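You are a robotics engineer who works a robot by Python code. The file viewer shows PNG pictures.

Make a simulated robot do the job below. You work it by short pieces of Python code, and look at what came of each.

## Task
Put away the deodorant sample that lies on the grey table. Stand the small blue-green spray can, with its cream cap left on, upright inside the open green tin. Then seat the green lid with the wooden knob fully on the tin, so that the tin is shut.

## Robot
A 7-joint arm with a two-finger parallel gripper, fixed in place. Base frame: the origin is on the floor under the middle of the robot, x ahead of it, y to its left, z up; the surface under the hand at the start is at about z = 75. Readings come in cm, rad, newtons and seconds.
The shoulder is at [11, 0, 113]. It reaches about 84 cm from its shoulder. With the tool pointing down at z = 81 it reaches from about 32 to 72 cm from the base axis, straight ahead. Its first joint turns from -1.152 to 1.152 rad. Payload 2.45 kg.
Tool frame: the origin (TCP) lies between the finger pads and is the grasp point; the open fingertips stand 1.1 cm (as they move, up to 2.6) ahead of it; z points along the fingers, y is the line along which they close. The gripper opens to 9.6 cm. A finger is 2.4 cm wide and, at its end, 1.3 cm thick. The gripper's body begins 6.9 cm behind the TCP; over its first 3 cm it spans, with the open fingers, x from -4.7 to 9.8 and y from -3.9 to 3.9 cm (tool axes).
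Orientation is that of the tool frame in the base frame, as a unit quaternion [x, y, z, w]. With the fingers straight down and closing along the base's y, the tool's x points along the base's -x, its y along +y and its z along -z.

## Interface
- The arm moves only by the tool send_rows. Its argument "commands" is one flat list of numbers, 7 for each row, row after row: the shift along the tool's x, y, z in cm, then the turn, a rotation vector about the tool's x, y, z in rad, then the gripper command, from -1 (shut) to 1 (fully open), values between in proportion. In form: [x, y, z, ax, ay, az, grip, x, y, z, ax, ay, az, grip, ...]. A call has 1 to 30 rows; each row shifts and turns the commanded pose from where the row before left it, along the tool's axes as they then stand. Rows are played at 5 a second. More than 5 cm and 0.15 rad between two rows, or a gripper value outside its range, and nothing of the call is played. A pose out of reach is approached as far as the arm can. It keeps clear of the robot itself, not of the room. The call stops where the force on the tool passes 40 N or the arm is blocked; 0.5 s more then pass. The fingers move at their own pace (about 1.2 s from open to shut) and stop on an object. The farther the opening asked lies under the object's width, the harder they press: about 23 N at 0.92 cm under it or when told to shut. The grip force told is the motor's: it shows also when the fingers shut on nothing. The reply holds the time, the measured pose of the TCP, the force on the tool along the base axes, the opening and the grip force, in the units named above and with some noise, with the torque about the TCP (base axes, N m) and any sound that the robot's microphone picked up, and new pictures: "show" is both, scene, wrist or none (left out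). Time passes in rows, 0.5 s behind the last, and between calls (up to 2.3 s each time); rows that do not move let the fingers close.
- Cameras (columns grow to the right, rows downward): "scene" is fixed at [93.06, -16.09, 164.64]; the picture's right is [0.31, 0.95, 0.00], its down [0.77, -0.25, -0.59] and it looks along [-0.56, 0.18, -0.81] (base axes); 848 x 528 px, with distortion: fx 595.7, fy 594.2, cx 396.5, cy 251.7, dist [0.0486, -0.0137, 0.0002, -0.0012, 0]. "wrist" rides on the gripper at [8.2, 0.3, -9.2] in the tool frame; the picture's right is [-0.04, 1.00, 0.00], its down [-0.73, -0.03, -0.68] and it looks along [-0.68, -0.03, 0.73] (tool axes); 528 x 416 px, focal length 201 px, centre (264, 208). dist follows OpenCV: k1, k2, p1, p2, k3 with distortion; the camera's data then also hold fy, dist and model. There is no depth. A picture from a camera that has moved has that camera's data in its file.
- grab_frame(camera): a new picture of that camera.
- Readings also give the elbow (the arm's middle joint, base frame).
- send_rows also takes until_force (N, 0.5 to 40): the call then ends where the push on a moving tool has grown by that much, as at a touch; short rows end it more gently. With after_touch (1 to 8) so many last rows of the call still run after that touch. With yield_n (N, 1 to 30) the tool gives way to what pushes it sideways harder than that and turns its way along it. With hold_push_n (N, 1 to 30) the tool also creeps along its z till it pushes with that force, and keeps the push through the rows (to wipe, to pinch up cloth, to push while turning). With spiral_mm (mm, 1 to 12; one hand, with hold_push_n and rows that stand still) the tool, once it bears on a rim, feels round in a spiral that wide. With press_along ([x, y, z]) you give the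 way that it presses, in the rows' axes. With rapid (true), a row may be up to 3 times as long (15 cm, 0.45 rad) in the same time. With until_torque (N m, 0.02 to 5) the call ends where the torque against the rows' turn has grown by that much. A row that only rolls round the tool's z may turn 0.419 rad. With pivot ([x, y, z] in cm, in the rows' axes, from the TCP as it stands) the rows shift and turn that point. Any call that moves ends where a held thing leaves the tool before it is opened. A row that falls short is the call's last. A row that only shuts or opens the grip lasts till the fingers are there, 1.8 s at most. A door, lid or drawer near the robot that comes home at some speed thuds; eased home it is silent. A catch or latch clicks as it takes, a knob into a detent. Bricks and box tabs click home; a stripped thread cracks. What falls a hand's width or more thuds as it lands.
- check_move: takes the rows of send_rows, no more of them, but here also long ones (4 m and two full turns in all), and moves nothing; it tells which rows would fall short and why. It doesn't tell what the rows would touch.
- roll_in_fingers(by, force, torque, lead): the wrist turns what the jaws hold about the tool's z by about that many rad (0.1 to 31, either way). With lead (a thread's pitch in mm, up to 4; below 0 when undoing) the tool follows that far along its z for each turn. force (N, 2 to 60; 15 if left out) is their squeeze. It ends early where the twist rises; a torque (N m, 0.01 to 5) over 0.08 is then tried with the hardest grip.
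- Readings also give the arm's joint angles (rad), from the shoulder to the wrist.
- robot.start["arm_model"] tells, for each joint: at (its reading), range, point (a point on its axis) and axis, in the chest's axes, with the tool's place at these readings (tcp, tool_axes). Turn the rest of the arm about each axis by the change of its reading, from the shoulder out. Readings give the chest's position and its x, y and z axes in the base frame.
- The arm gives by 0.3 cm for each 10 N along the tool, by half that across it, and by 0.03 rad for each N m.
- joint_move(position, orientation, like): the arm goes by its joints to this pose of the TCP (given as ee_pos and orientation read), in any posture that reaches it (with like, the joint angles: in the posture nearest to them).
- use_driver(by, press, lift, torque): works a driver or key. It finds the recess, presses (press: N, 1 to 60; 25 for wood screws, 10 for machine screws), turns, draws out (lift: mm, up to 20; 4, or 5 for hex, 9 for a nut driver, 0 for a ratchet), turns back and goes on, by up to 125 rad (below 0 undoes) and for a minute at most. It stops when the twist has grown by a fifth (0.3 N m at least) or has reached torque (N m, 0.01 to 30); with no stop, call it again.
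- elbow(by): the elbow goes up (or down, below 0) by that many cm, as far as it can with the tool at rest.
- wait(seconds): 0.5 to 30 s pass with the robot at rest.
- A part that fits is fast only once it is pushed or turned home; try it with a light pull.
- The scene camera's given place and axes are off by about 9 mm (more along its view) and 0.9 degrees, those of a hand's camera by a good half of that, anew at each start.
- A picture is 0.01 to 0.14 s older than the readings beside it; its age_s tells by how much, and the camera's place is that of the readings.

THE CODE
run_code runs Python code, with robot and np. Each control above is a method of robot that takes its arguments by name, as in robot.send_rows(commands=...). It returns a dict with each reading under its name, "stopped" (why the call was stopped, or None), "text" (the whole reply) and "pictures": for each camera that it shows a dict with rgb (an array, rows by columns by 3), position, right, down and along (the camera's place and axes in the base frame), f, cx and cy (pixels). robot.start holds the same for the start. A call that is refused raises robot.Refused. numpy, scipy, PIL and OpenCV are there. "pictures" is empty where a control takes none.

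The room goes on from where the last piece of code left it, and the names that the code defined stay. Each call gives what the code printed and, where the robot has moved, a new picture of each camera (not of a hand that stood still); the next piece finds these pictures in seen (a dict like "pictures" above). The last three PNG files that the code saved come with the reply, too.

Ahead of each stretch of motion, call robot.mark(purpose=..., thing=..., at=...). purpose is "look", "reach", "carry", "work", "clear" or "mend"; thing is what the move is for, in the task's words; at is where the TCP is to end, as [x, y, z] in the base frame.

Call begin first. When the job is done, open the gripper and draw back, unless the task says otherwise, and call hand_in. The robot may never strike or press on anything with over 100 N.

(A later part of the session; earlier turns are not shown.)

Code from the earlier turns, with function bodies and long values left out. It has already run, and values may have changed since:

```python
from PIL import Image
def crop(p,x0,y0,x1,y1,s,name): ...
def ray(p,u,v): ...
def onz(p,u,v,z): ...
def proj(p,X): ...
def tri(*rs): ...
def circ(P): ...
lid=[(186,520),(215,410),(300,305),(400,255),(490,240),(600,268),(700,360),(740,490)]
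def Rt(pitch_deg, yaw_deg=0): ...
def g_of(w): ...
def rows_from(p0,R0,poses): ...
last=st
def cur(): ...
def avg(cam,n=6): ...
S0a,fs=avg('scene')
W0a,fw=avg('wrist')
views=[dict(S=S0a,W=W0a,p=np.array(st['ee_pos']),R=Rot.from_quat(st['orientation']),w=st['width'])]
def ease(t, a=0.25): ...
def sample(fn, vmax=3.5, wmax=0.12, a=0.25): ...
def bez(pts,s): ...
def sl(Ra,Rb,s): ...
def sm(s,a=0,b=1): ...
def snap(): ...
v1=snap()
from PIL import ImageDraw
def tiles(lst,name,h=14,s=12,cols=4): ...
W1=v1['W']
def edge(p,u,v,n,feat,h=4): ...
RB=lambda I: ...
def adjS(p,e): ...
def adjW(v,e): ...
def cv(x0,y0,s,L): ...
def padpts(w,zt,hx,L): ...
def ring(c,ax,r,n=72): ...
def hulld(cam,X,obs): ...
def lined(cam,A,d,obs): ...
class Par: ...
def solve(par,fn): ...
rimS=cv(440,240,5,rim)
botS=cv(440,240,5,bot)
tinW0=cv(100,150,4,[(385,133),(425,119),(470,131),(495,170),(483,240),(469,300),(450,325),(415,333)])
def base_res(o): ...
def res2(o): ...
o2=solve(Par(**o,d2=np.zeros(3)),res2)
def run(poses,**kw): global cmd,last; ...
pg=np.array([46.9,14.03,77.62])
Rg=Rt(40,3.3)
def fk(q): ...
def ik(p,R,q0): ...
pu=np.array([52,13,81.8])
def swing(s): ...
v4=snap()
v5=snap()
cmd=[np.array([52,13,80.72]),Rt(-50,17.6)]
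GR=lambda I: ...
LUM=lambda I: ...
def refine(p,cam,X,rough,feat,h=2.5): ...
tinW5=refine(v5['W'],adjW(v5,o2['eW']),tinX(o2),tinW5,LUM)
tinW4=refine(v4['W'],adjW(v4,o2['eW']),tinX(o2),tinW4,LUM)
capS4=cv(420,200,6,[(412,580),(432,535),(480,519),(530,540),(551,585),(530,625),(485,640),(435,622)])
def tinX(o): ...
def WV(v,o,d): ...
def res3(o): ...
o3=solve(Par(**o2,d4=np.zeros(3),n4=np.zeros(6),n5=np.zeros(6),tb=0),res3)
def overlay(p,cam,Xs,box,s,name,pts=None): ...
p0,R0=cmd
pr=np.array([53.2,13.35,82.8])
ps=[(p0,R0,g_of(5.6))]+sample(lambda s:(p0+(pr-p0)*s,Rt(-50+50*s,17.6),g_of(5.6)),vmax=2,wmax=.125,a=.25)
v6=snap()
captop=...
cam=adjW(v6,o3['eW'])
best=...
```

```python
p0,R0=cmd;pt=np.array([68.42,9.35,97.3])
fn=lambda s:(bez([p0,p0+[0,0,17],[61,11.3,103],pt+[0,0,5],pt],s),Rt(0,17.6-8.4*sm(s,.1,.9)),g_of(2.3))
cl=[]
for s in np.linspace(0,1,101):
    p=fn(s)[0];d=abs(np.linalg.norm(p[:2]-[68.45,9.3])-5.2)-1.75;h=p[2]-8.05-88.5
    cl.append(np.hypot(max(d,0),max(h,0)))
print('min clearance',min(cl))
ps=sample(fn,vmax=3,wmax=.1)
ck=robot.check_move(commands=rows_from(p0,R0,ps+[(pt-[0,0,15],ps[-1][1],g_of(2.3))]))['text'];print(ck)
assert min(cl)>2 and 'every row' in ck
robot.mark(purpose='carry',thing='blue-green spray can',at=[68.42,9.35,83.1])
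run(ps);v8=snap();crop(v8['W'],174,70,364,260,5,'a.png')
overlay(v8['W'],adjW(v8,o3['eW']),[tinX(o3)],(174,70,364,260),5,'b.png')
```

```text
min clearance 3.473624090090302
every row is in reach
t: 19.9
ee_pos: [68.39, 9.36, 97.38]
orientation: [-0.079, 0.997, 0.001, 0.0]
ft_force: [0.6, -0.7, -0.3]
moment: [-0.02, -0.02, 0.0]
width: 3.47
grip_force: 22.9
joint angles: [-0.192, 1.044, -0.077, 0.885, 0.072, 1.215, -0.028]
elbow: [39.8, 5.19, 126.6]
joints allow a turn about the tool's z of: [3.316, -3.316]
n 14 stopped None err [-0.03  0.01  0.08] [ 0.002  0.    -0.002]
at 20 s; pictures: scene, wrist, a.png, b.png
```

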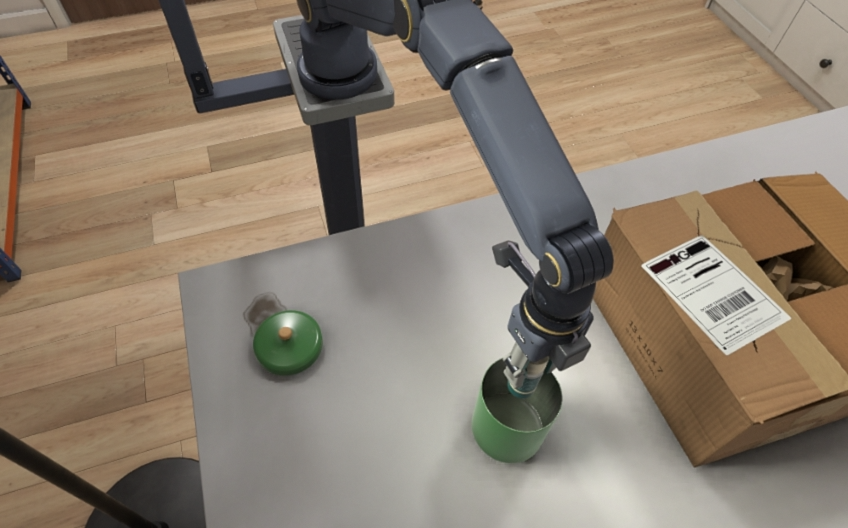

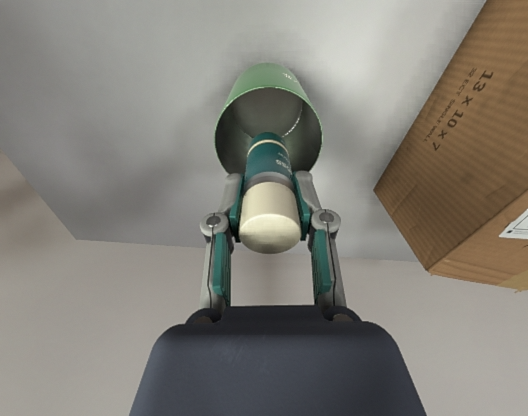

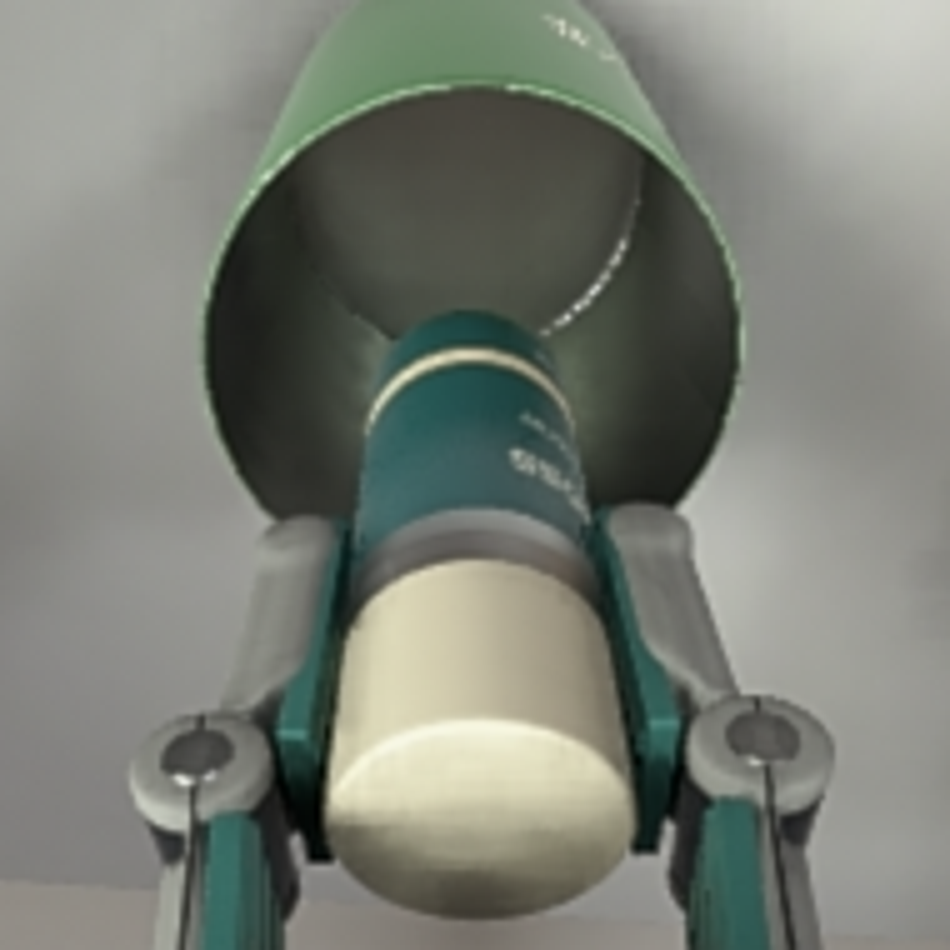

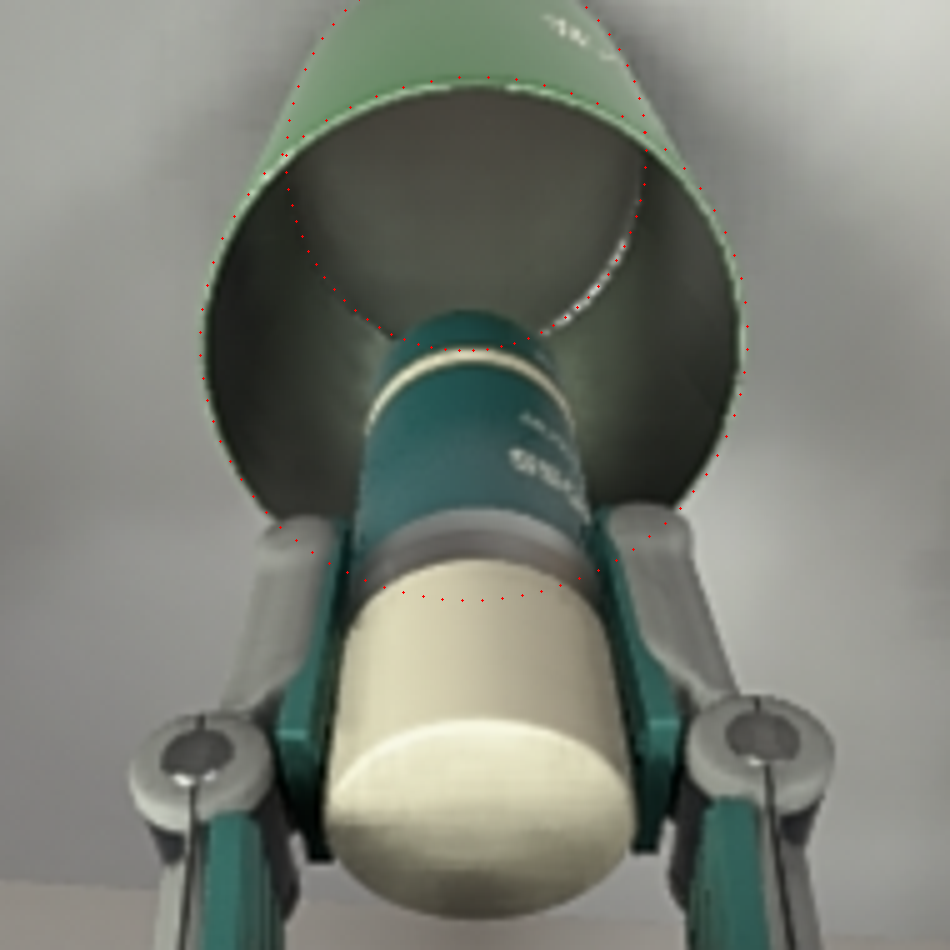

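```python
p0,R0=cmd;p1=np.array([68.47,9.33,84.2])
run(sample(lambda s:(p0+(p1-p0)*s,R0,g_of(2.3)),vmax=2.0))
if not last['stopped'] and np.linalg.norm(last['ft_force'])<3:
    v9=snap()
    zs=np.cumsum([.3,.3,.2,.12,.12,.12,.12,.12,.12,.12])
    run([(p1-[0,0,z],R0,g_of(2.3)) for z in zs],until_force=3)
    v10=snap();crop(v10['S'],440,320,600,480,6,'b.png')
```

```text
t: 22.2
ee_pos: [68.42, 9.22, 84.26]
orientation: [-0.079, 0.997, 0.001, 0.0]
ft_force: [-0.3, -0.2, -0.5]
moment: [0.0, 0.01, 0.03]
width: 3.47
grip_force: 23.1
joint angles: [-0.185, 1.276, -0.065, 0.869, 0.075, 0.998, -0.031]
elbow: [42.35, 5.69, 119.73]
joints allow a turn about the tool's z of: [3.316, -3.316]
n 9 stopped None err [-0.05 -0.11  0.06] [ 0.002  0.    -0.002]
t: 24.3
ee_pos: [68.45, 9.3, 83.25]
orientation: [-0.079, 0.997, 0.001, 0.0]
ft_force: [0.6, 0.0, 1.4]
moment: [0.0, -0.04, 0.03]
width: 3.47
grip_force: 22.9
joint angles: [-0.185, 1.3, -0.063, 0.853, 0.075, 0.99, -0.03]
elbow: [42.28, 5.64, 118.88]
joints allow a turn about the tool's z of: [3.316, -3.316]
stopped in row 8: the force on the tool changed by as much as was asked; the commanded pose now lies on the row's line, as far along as the tool got
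n 10 stopped stopped in row 8: the force on the tool changed by as much as was asked; the commanded pose now lies on the row's line, as far along as the tool got err [-0.02 -0.03  0.69] [ 0.002  0.    -0.002]
at 24 s; pictures: scene, wrist, b.png
```

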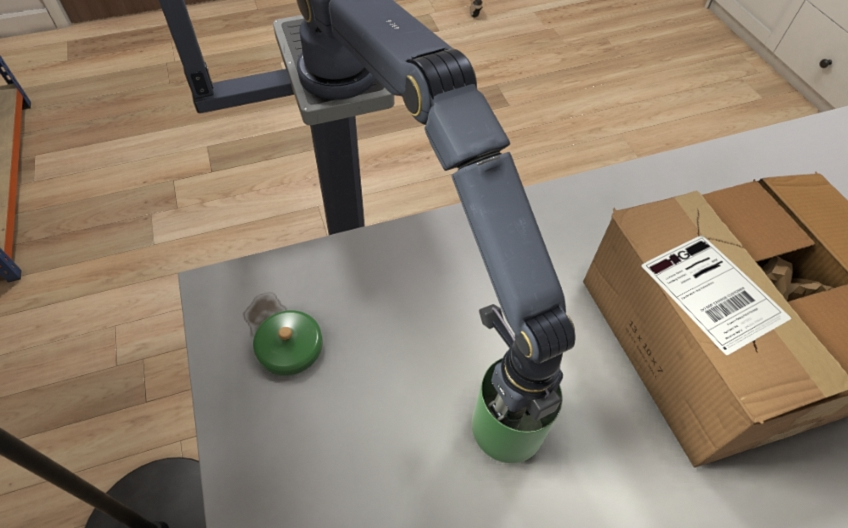

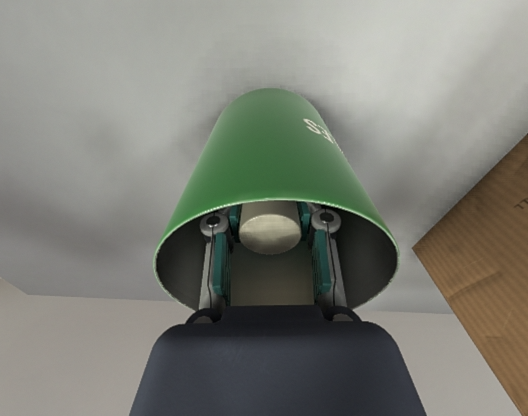

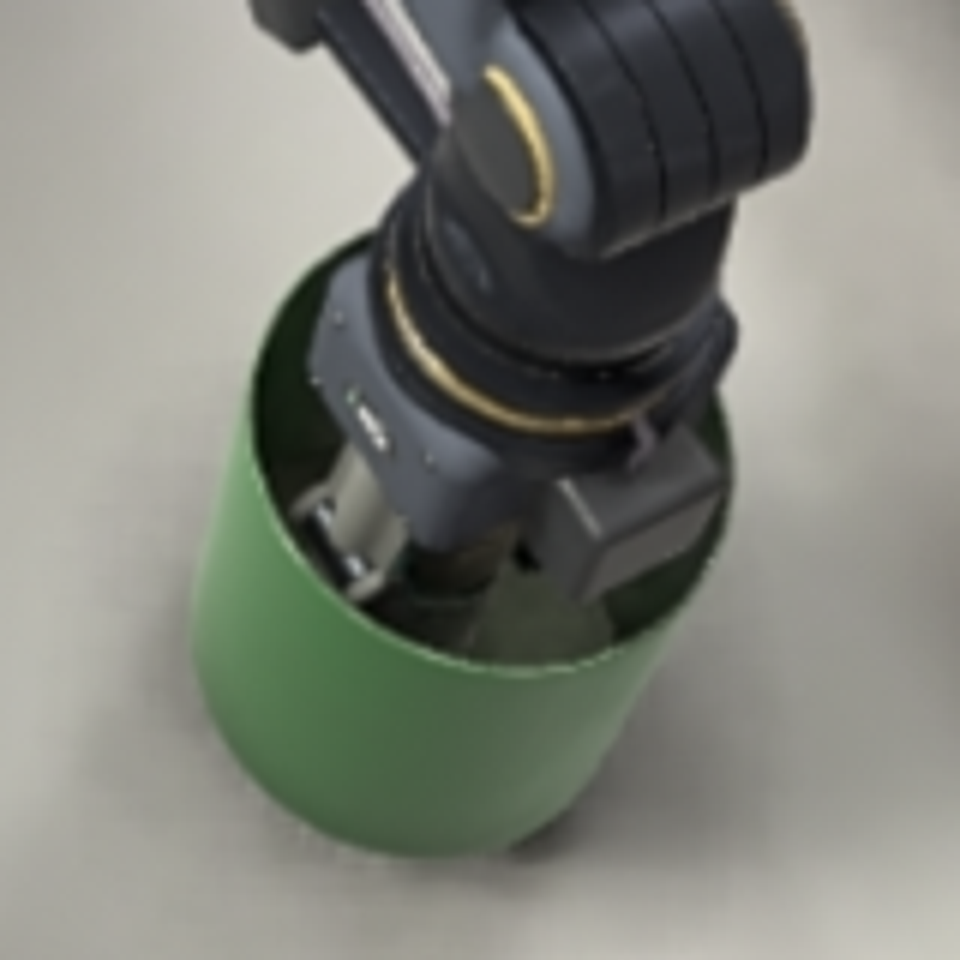

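```python
cmd=[np.array([68.47,9.33,83.2]),Rt(0,9.2)]
p0,R0=cmd;p1=p0+[0,0,9.6]
robot.mark(purpose='clear',thing='blue-green spray can',at=list(p1))
run([(p0,R0,g_of(5.0))]+sample(lambda s:(p0+(p1-p0)*s,R0,g_of(5.0)),vmax=2.2))
v11=snap();crop(v11['W'],174,70,374,270,5,'a.png');crop(v10['W'],140,150,410,330,5,'b.png');crop(W1,0,135,70,245,8,'c.png')
```

```text
t: 26.7
ee_pos: [68.44, 9.23, 92.88]
orientation: [-0.079, 0.997, 0.0, 0.0]
ft_force: [-0.3, 0.2, 0.5]
moment: [-0.01, 0.03, 0.0]
width: 4.96
grip_force: 0.1
joint angles: [-0.187, 1.11, -0.066, 0.904, 0.066, 1.127, -0.028]
elbow: [40.55, 5.41, 124.91]
joints allow a turn about the tool's z of: [3.316, -3.316]
n 7 stopped None err [-0.03 -0.1   0.08] [ 0.     0.    -0.002]
at 27 s; pictures: scene, wrist, a.png, b.png, c.png
```

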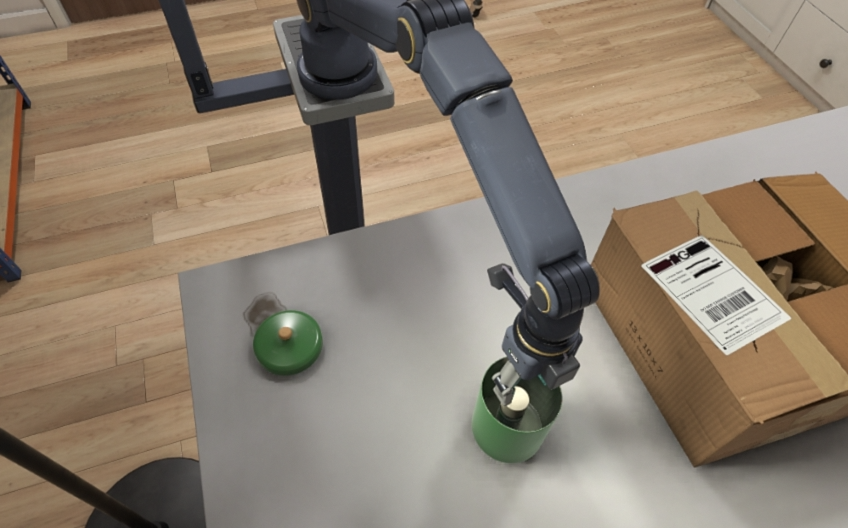

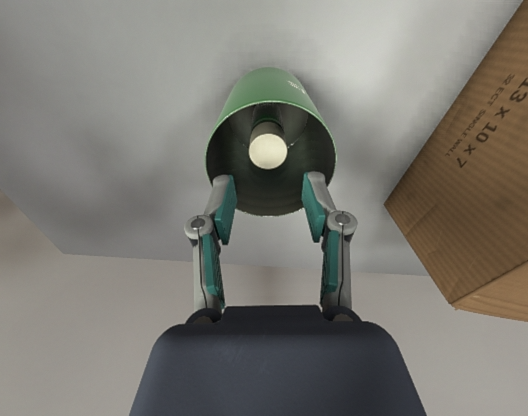

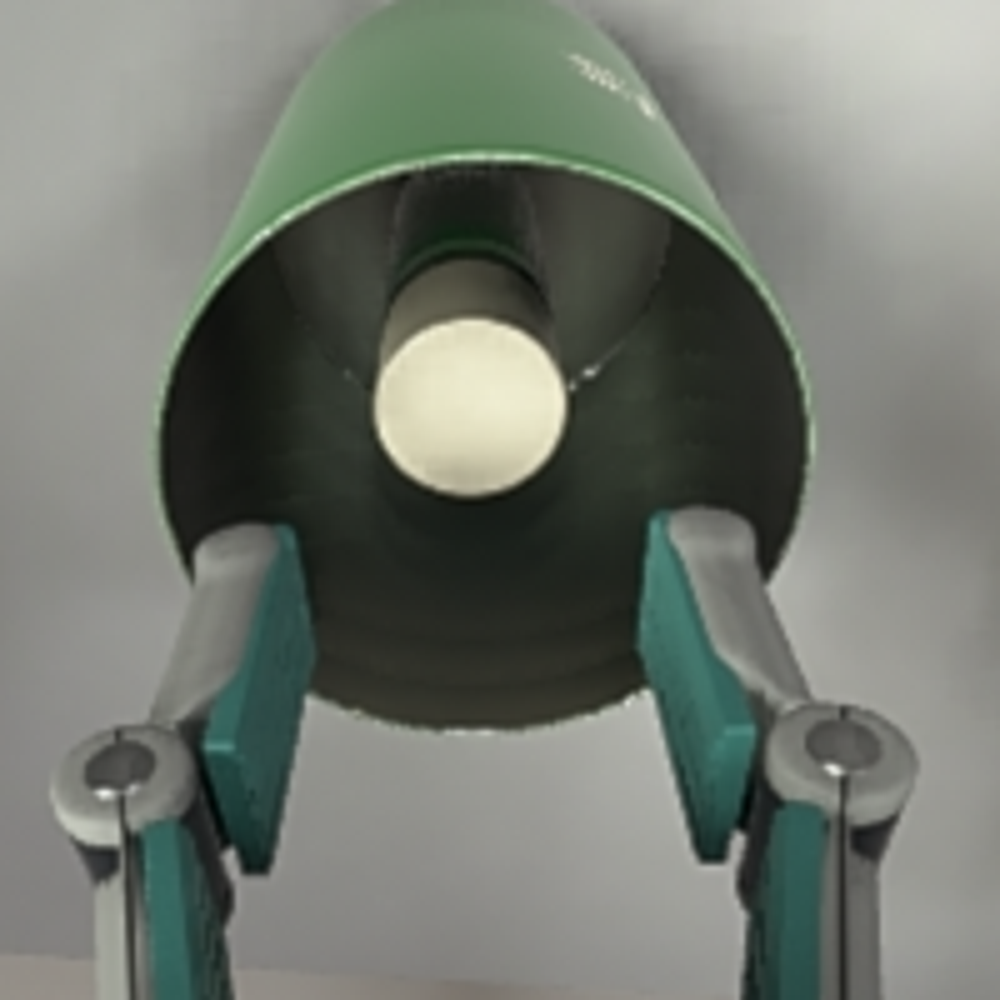

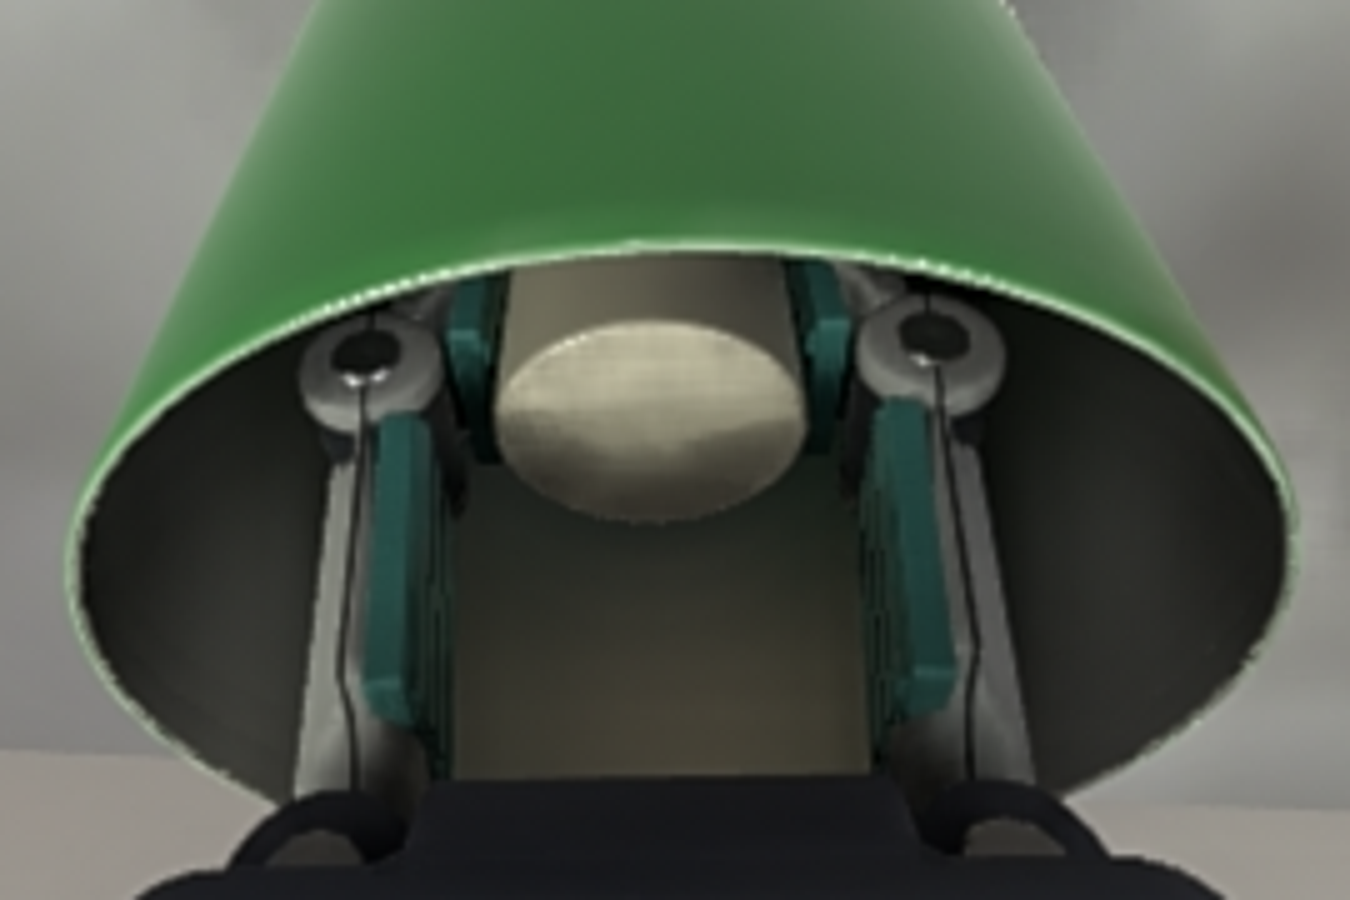

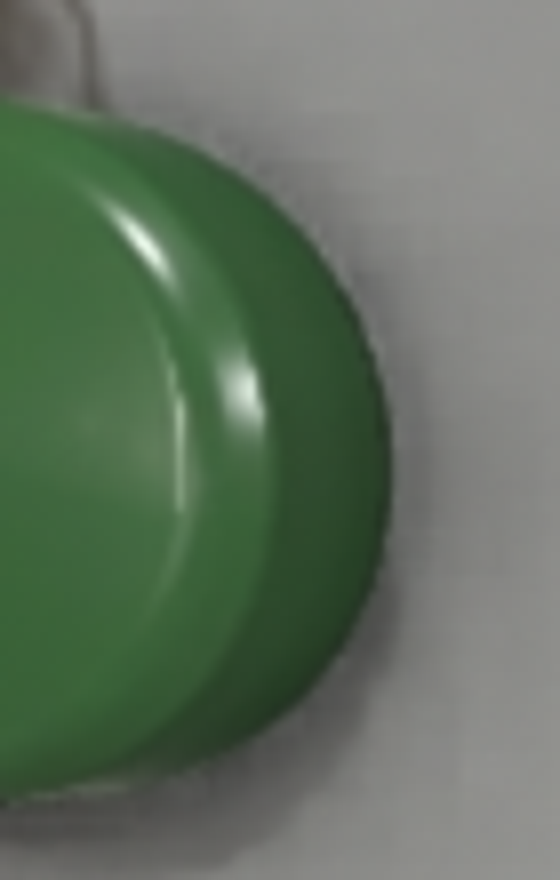

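```python
p0,R0=cmd;p1=np.array([44.9,-19.1,84.5])
robot.mark(purpose='reach',thing='green lid with the wooden knob',at=[44.9,-19.1,80])
ps=sample(lambda s:(bez([p0,p0+[-3,-3.5,2.5],p1+[2,2.5,9],p1],s),R0,g_of(5.0)),vmax=3.8)
run(ps);v12=snap();crop(v12['W'],194,60,344,210,7,'a.png')
```

```text
t: 29.9
ee_pos: [45.02, -19.15, 84.62]
orientation: [-0.08, 0.997, 0.001, 0.0]
ft_force: [0.2, -0.6, 0.7]
moment: [-0.01, -0.02, 0.01]
width: 4.96
grip_force: 0.1
joint angles: [0.503, 0.822, -0.016, 1.943, 0.035, 0.377, -0.703]
elbow: [33.34, -12.42, 132.84]
joints allow a turn about the tool's z of: [4.712, -3.142]
n 14 stopped None err [ 0.12 -0.05  0.12] [ 0.002  0.    -0.   ]
at 30 s; pictures: scene, wrist, a.png
```

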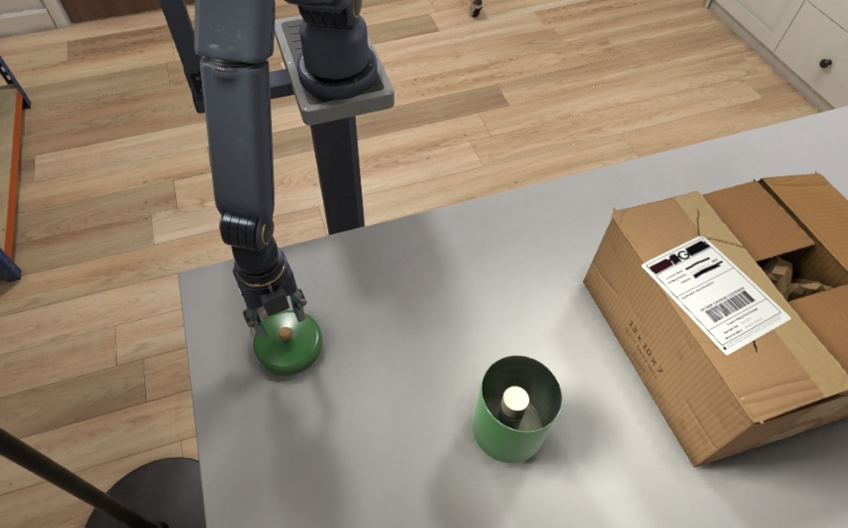

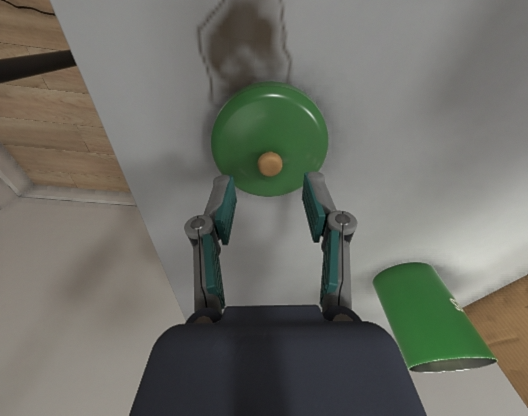

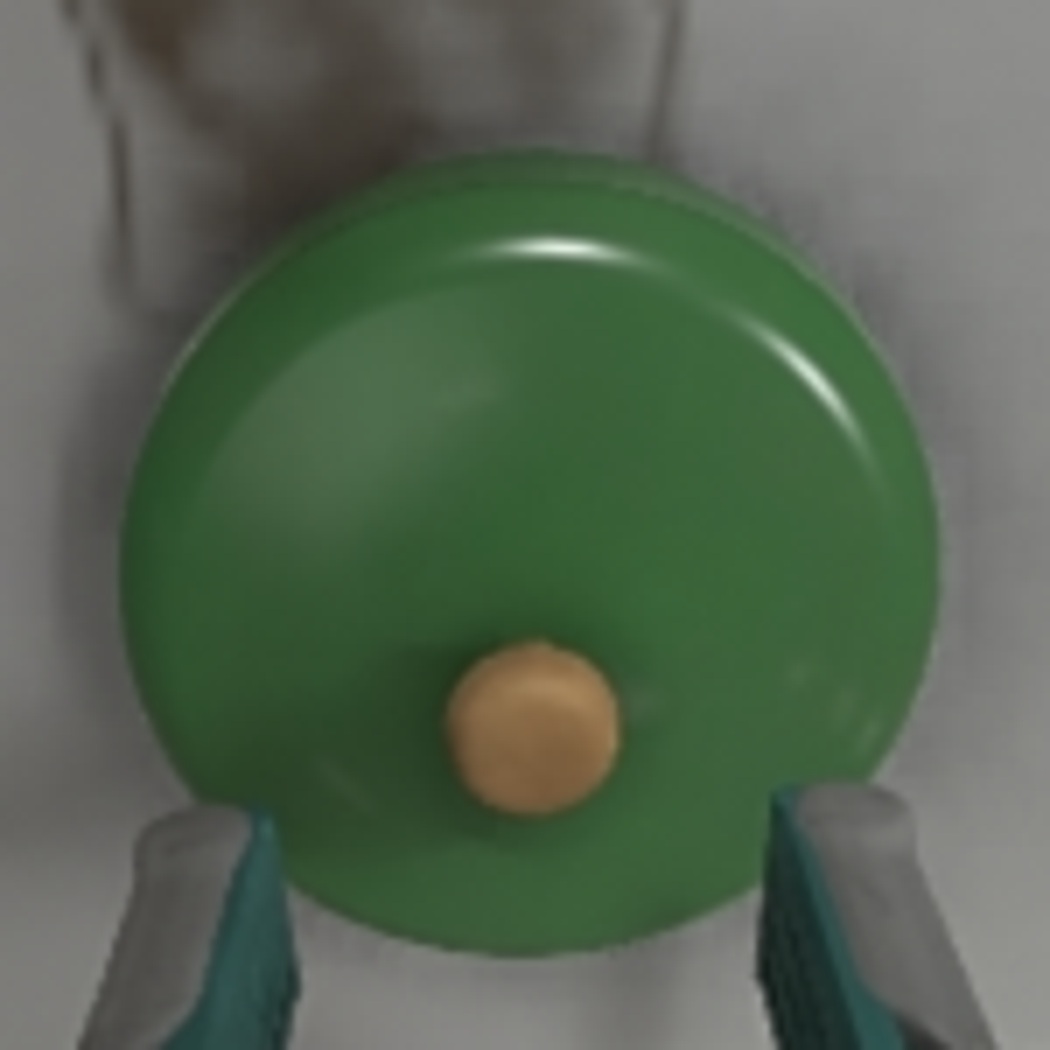

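```python
for i,v in enumerate(views):
    W=v['W'];Ri=v['R'].inv()
    print(i,v['p'],Ri.apply(W['position']-v['p']),Ri.apply(W['along']),Ri.apply(W['right']))
crop(v12['W'],365,250,510,385,7,'a.png')
crop(W0a,40,92,110,156,14,'b.png')
crop(v12['W'],250,140,290,185,20,'c.png')
```

```text
0 [ 36.89  29.65 117.89] [ 8.25   0.538 -9.209] [-0.678 -0.029  0.734] [-0.041  0.999  0.002]
1 [46.59 15.03 86.95] [ 8.24   0.481 -9.025] [-0.678 -0.03   0.735] [-0.041  0.999  0.003]
2 [47.16 14.31 77.97] [ 8.395  0.289 -8.935] [-0.678 -0.028  0.735] [-0.041  0.999  0.001]
3 [46.83 14.01 77.72] [ 8.232  0.286 -9.175] [-0.678 -0.027  0.734] [-0.041  0.999 -0.002]
4 [51.93 12.9  81.92] [ 8.31  0.35 -9.24] [-0.68  -0.025  0.733] [-0.04   0.999 -0.003]
5 [52.01 12.86 80.78] [ 8.235  0.626 -9.35 ] [-0.68  -0.027  0.733] [-0.04   0.999 -0.001]
6 [53.15 13.22 82.83] [ 8.236  0.523 -9.318] [-0.679 -0.027  0.734] [-0.04   0.999 -0.   ]
7 [53.16 13.22 82.83] [ 8.246  0.526 -9.318] [-0.679 -0.027  0.733] [-0.04   0.999 -0.   ]
8 [68.39  9.36 97.38] [ 8.277  0.366 -9.071] [-0.678 -0.03   0.734] [-0.043  0.999  0.001]
9 [68.42  9.22 84.26] [ 8.22   0.469 -9.14 ] [-0.677 -0.028  0.735] [-0.04   0.999  0.001]
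10 [68.45  9.3  83.25] [ 8.144  0.436 -9.09 ] [-0.677 -0.028  0.736] [-0.042  0.999 -0.001]
11 [68.44  9.23 92.88] [ 8.202  0.447 -9.16 ] [-0.68  -0.025  0.733] [-0.039  0.999 -0.001]
12 [ 45.02 -19.15  84.62] [ 8.285  0.455 -9.08 ] [-0.678 -0.029  0.734] [-0.042  0.999  0.   ]
at 30 s; pictures: a.png, b.png, c.png
```

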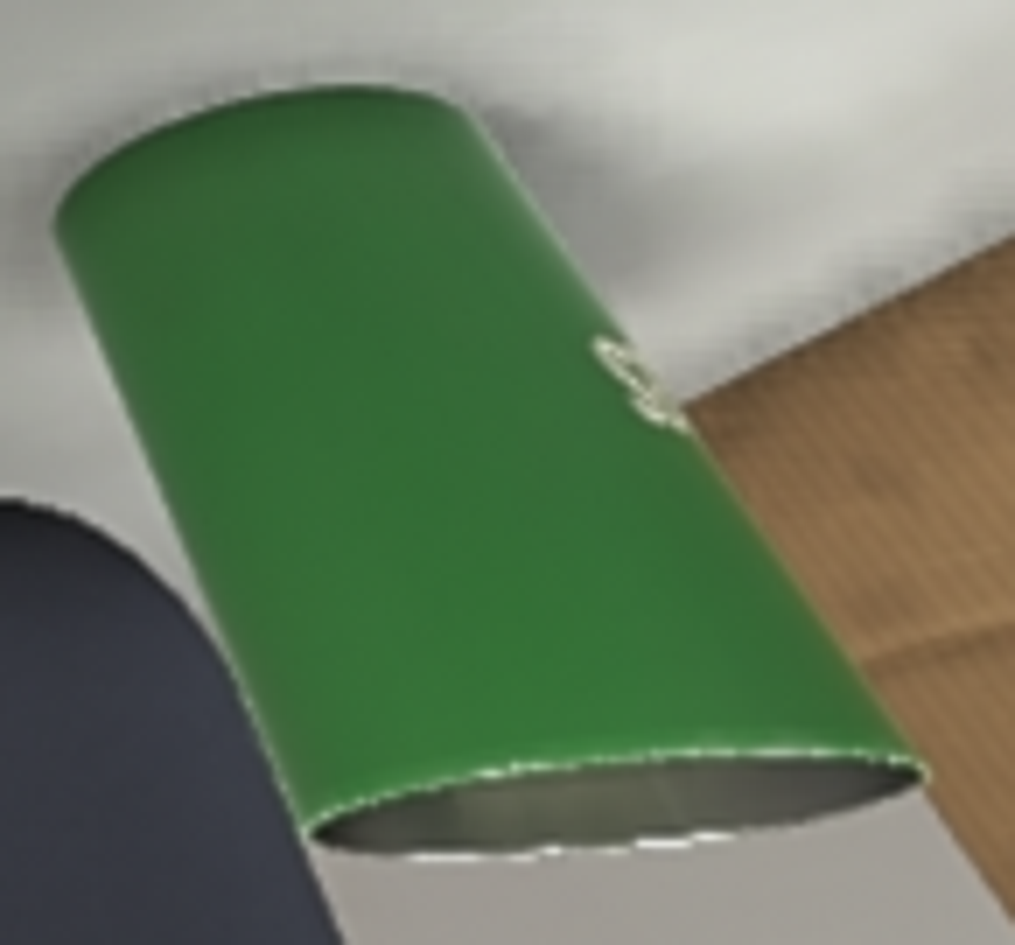

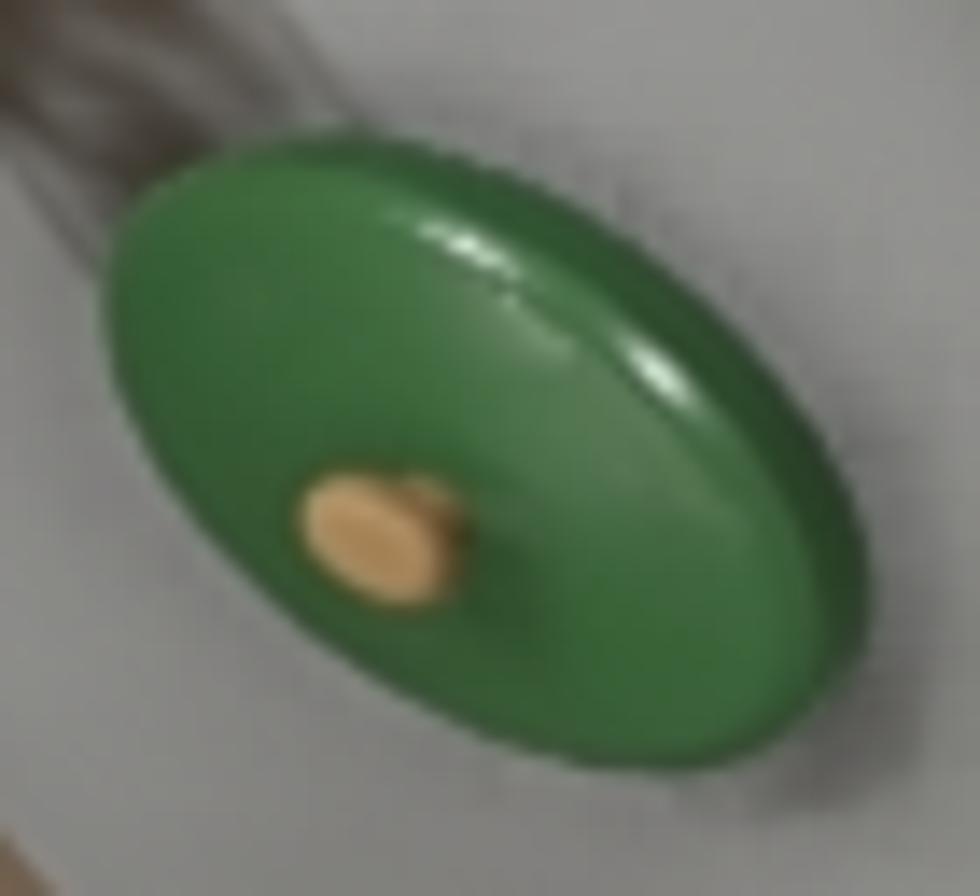

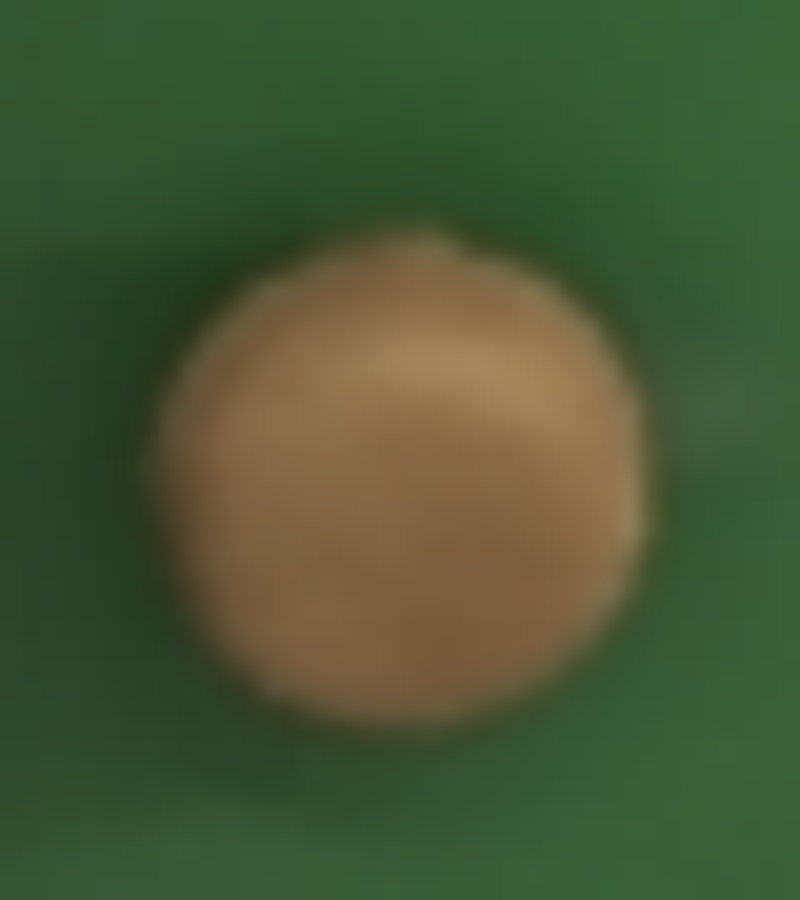

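```python
def lidX(o,c=None,n=72):
    x,y,R,h1,h2,cc=o['lid'];z=o['zt'][0]+o['lb'][0]
    if c is not None:x,y,z=c
    return np.concatenate([ring([x,y,z+h],[0,0,1],r,n) for r,h in((R,0),(R,h1),(R-cc,h2))])
def knobX(o):
    x,y=o['lid'][:2];rk,zk,hk=o['kn']
    return np.concatenate([ring([x,y,zk-h],[0,0,1],r,36) for r,h in((rk*.7,0),(rk*.95,.2),(rk,.45),(.8*rk,hk))])
o4=dict(o3);o4.update(lid=np.array([44.9,-19.1,5.5,1.5,2.0,.45]),lb=np.array([0.]),kn=np.array([1.05,79,.9]))
lid12=cv(194,60,7,[(530,146),(420,162),(320,212),(225,295),(155,410),(122,540),(130,670),(180,780),(320,905),(420,945),(520,958),(630,945),(730,903),(895,740),(935,630),(937,510),(895,375),(820,272),(730,200),(630,157)])
lid0=cv(40,92,14,[(100,300),(130,210),(220,148),(330,128),(450,150),(570,205),(690,295),(790,405),(855,520),(868,630),(810,720),(700,773),(560,760),(430,715),(300,630),(190,520),(120,410)])
lid1=cv(0,135,8,[(30,103),(130,122),(230,168),(310,245),(368,345),(392,460),(382,570),(330,680),(240,752),(130,788),(30,802)])
lidS=cv(230,280,8,lid+[(725,590),(660,680),(560,740),(450,765),(340,742),(250,675),(200,590)])
eW=o3['eW'];X=lidX(o4)
lid12=refine(v12['W'],adjW(v12,eW),X,lid12,LUM,2);lid0=refine(W0a,adjW(views[0],eW),X,lid0,LUM,2);lid1=refine(W1,adjW(v1,eW),X,lid1,LUM,2);lidS=refine(S0a,adjS(S0a,o3['eS']),X,lidS,LUM,1.5)
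kn12=cv(250,140,20,[(152,470),(190,350),(290,260),(520,265),(620,350),(655,490),(620,620),(530,705),(410,735),(290,710),(190,610)])
kn0=cv(40,92,14,[(297,515),(315,478),(360,467),(320,572),(400,606),(445,585),(463,540)])
knS=cv(230,280,8,[(387,420),(405,385),(445,373),(485,390),(498,425),(480,463),(440,480),(400,460)])
rim8=cv(174,70,5,[(480,84),(380,97),(290,152),(230,230),(203,330),(215,430),(255,502),(580,97),(660,152),(720,235),(744,330),(730,420),(690,495)])
rim11=cv(174,70,5,[(490,153),(380,166),(280,218),(195,315),(156,430),(168,540),(330,703),(400,724),(480,731),(560,722),(630,698),(790,545),(815,440),(785,320),(710,225),(600,168)])
rim10=cv(140,150,5,[(660,241),(500,252),(350,292),(200,367),(100,468),(66,570),(95,660),(170,740),(260,795),(1090,787),(1190,725),(1265,645),(1298,540),(1255,435),(1150,345),(1000,277),(830,247)])
rim12=cv(365,250,7,[(303,833),(360,798),(500,767),(650,751),(800,748),(900,756),(930,773),(880,798),(760,828),(600,852),(450,860),(350,853)])
tin12=refine(v12['W'],adjW(v12,eW),tinX(o3),cv(365,250,7,[(54,220),(100,160),(220,103),(340,84),(440,95),(100,350),(160,500),(530,205),(590,295)]),LUM,2)
sg=np.array([.04,.04,.04,.001,.001,.001])
VV=[v4,v5,v8,v10,v11,v12]
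def res4(o):
    o=dict(o);N=o['N'].reshape(-1,6);o['n4']=N[0];o['n5']=N[1]
    r=res3(o);r['n']=N/sg
    S=adjS(S0a,o['eS']);Wa=adjW(views[0],o['eW']);Wb=adjW(v1,o['eW']);C=[WV(v,o,n) for v,n in zip(VV,N)]
    X=tinX(o)
    for k,c,ob in(('r8',C[2],rim8),('r10',C[3],rim10),('r11',C[4],rim11),('r12',C[5],rim12)):r[k]=hulld(c,X[:72],ob)/.6
    r['t12']=hulld(C[5],X,tin12)/.6
    X=lidX(o)
    for k,c,ob in(('l12',C[5],lid12),('l0',Wa,lid0),('l1',Wb,lid1),('lS',S,lidS)):r[k]=hulld(c,X,ob)/.5
    X=knobX(o);r['kn']=np.r_[hulld(C[5],X,kn12),hulld(Wa,X,kn0),hulld(S,X,knS)]/.6
    r['lp']=np.r_[o['lb']/.2,(o['lid'][5]-.45)/.15,(o['lid'][4]-o['lid'][3]-.5)/.2,(o['kn'][2]-.9)/.3]
    return r
o4.pop('n4');o4.pop('n5');o4['N']=np.zeros(36)
o4=solve(Par(**o4),res4)
N=o4['N'].reshape(-1,6)
overlay(v12['W'],WV(v12,o4,N[5]),[lidX(o4),knobX(o4)],(194,60,344,210),7,'a.png')
x,y=o4['lid'][:2]
overlay(W0a,adjW(views[0],o4['eW']),[lidX(o4),ring([x,y,o4['kn'][1]],[0,0,1],.7,24),ring([x,y,o4['kn'][1]-1.6],[0,0,1],.55,24)],(40,92,110,156),14,'b.png')
overlay(W1,adjW(v1,o4['eW']),[lidX(o4)],(0,135,70,245),8,'c.png')
```

```text
eS [-0.266  1.477 -1.566 -0.014 -0.007  0.014] +- [0.245 0.295 0.206 0.003 0.003 0.002]
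eW [ 0.621 -0.423 -0.436  0.001  0.003  0.005] +- [0.05  0.033 0.064 0.001 0.001 0.002]
zt [74.856] +- [0.076]
pad [0.872 2.132 1.148 4.267] +- [0.092 0.098 0.025 0.054]
box [48.549 32.134] +- [0.1   0.116]
lab [57.546 31.693 92.861 56.35  41.515 94.285 73.248 34.006 93.535 71.482 44.024 94.833] +- [0.123 0.124 0.181 0.135 0.167 0.198 0.117 0.15  0.205 0.131 0.213 0.235]
tab [ 25.089 -34.959  -0.002] +- [0.141 0.111 0.003]
can [41.027 13.736  0.061 10.314  1.751] +- [0.072 0.048 0.005 0.067 0.014]
tin [68.433  9.356  5.205 13.614] +- [0.054 0.041 0.019 0.088]
knob [ 44.967 -18.989  79.061] +- [0.176 0.153 0.286]
d2 [ 0.069  0.078 -0.015] +- [0.043 0.031 0.054]
d4 [-0.015 -0.088 -0.014] +- [0.082 0.078 0.094]
tb [0.281] +- [0.088]
lid [ 45.01  -19.011   5.42    1.838   2.282   0.478] +- [0.065 0.053 0.025 0.096 0.174 0.138]
lb [-0.021] +- [0.08]
kn [ 1.107 79.389  1.115] +- [0.021 0.084 0.103]
N [ 0.029  0.048 -0.1   -0.     0.001  0.001  0.014 -0.037 -0.116  0.     0.001 -0.001 -0.009  0.054 -0.008  0.     0.     0.    -0.08  -0.017  0.08
 -0.001 -0.    -0.    -0.002 -0.034 -0.018 -0.     0.    -0.    -0.062 -0.018  0.053  0.001 -0.     0.   ] +- [0.051 0.051 0.076 0.001 0.001 0.001 0.042 0.046 0.079 0.001 0.002 0.001 0.032 0.041 0.038 0.001 0.001 0.001 0.039 0.032 0.053 0.001 0.001 0.001
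 0.031 0.036 0.039 0.001 0.001 0.001 0.062 0.041 0.058 0.002 0.001 0.001]
{'prior': 1.46, 'pad0': 1.45, 'pad1': 1.23, 'box': 0.67, 'lab': 0.43, 'edges': 0.24, 'can': 0.59, 'tin': 0.85, 'knob': 0.05, 'can2': 0.68, 'd2': 1.02, 'tin45': 0.47, 'n': 1.02, 'cap4': 0.33, 'd4': 0.52, 'touch': 0.77, 'r8': 0.59, 'r10': 0.76, 'r11': 0.55, 'r12': 0.86, 't12': 0.46, 'l12': 0.74, 'l0': 1.14, 'l1': 0.5, 'lS': 0.65, 'kn': 0.4, 'lp': 0.4}
at 30 s; pictures: a.png, b.png, c.png
```

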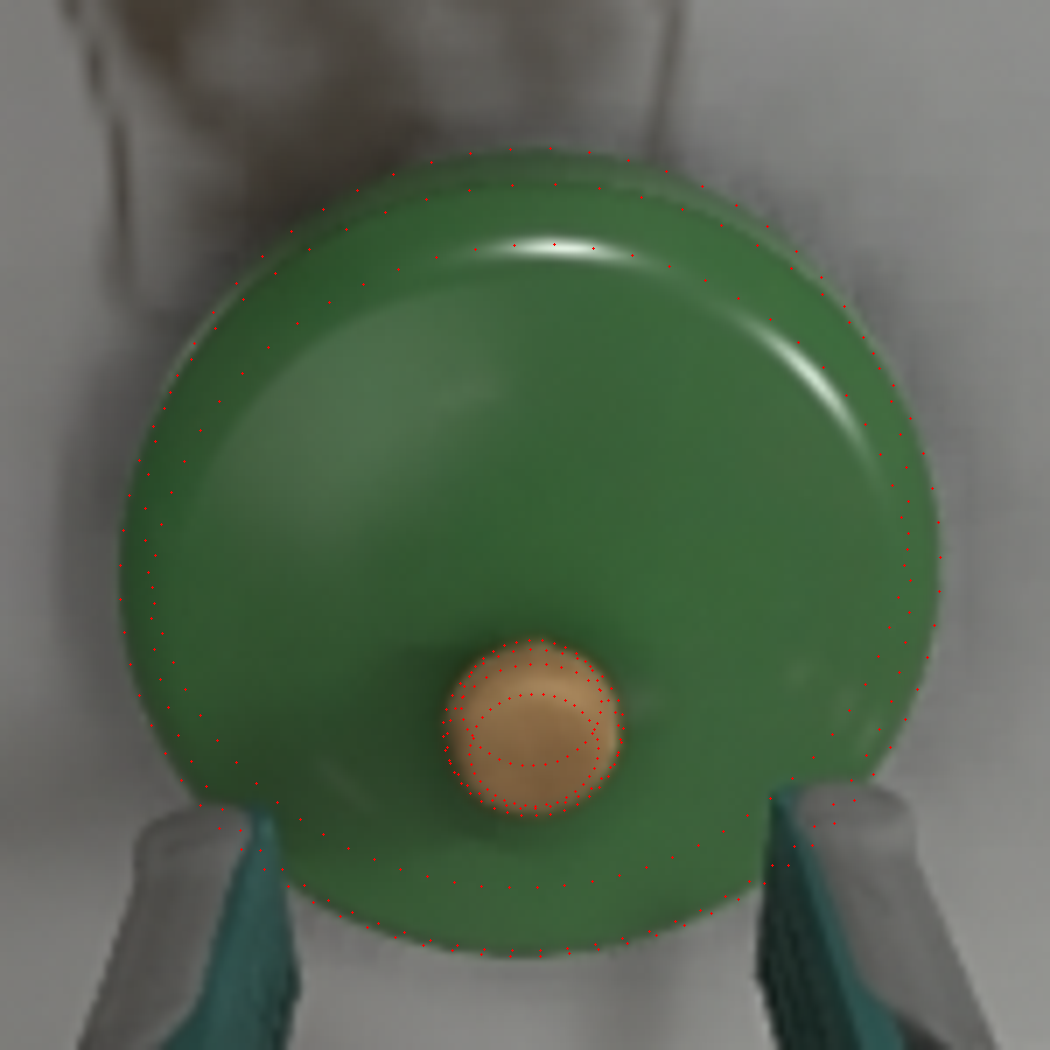

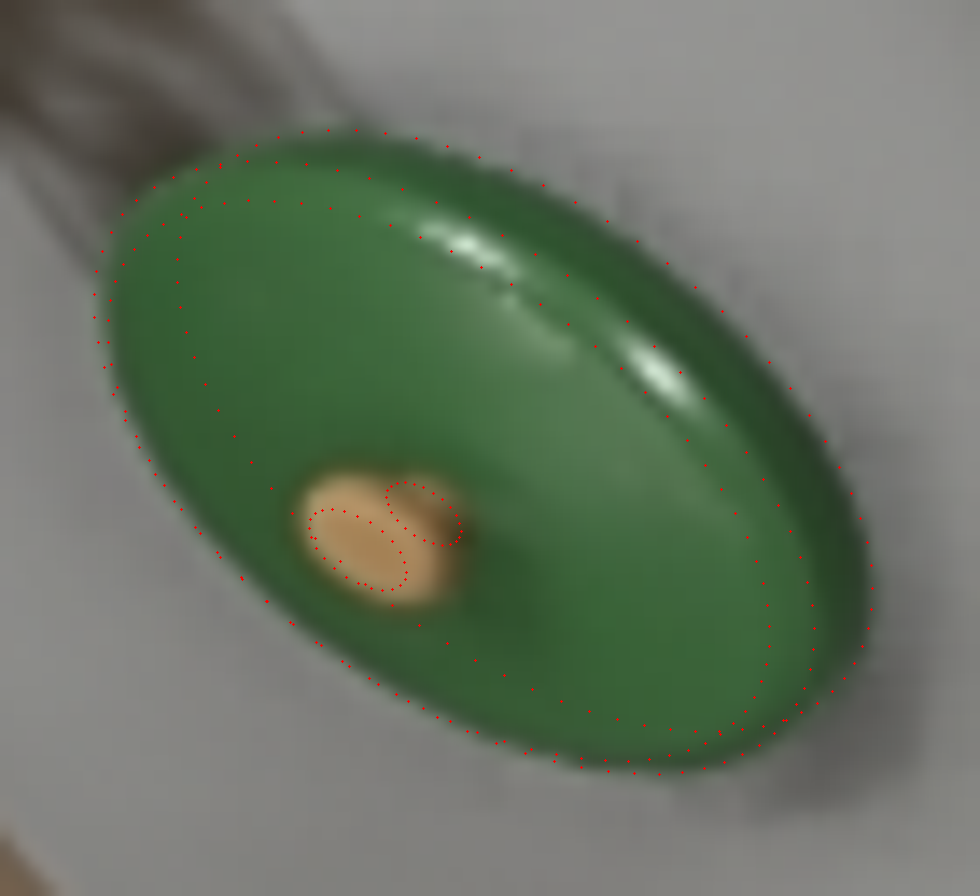

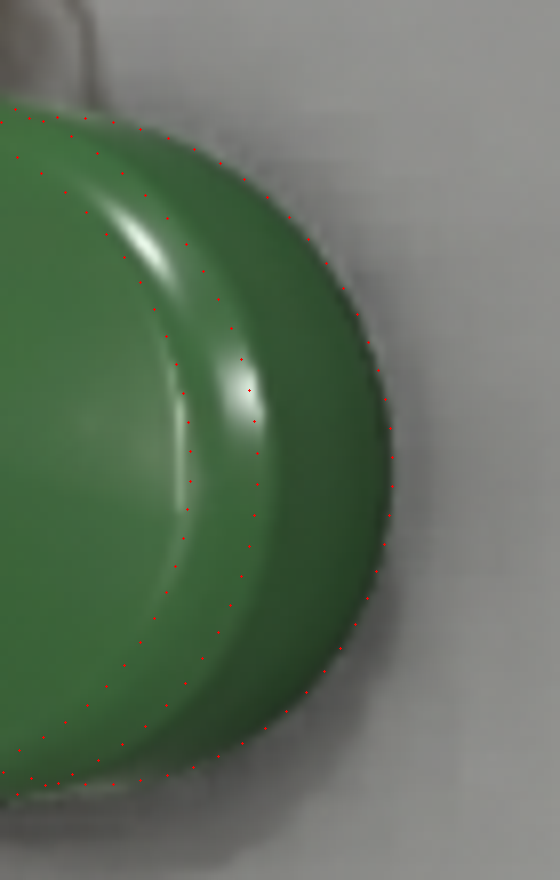

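```python
p0,R0=cmd;pl=np.array([44.94,-18.97,80.25])
robot.mark(purpose='reach',thing='green lid with the wooden knob',at=list(pl))
ps=sample(lambda s:(bez([p0,pl+[0,0,2],pl],s),R0,g_of(3.8)),vmax=1.4)+[(pl,R0,g_of(0.9))]
run(ps);v13=snap();crop(v13['W'],174,80,364,270,5,'a.png');crop(v13['S'],230,280,340,390,8,'b.png')
```

```text
t: 32.3
ee_pos: [44.88, -18.97, 80.29]
orientation: [-0.08, 0.997, 0.001, 0.0]
ft_force: [0.0, 0.2, -0.4]
moment: [0.0, -0.02, -0.01]
width: 1.99
grip_force: 21.5
joint angles: [0.503, 0.944, -0.01, 1.908, 0.035, 0.291, -0.7]
elbow: [35.12, -13.37, 129.53]
joints allow a turn about the tool's z of: [4.712, -3.316]
n 6 stopped None err [-0.06  0.    0.04] [ 0.002  0.    -0.   ]
at 32 s; pictures: scene, wrist, a.png, b.png
```

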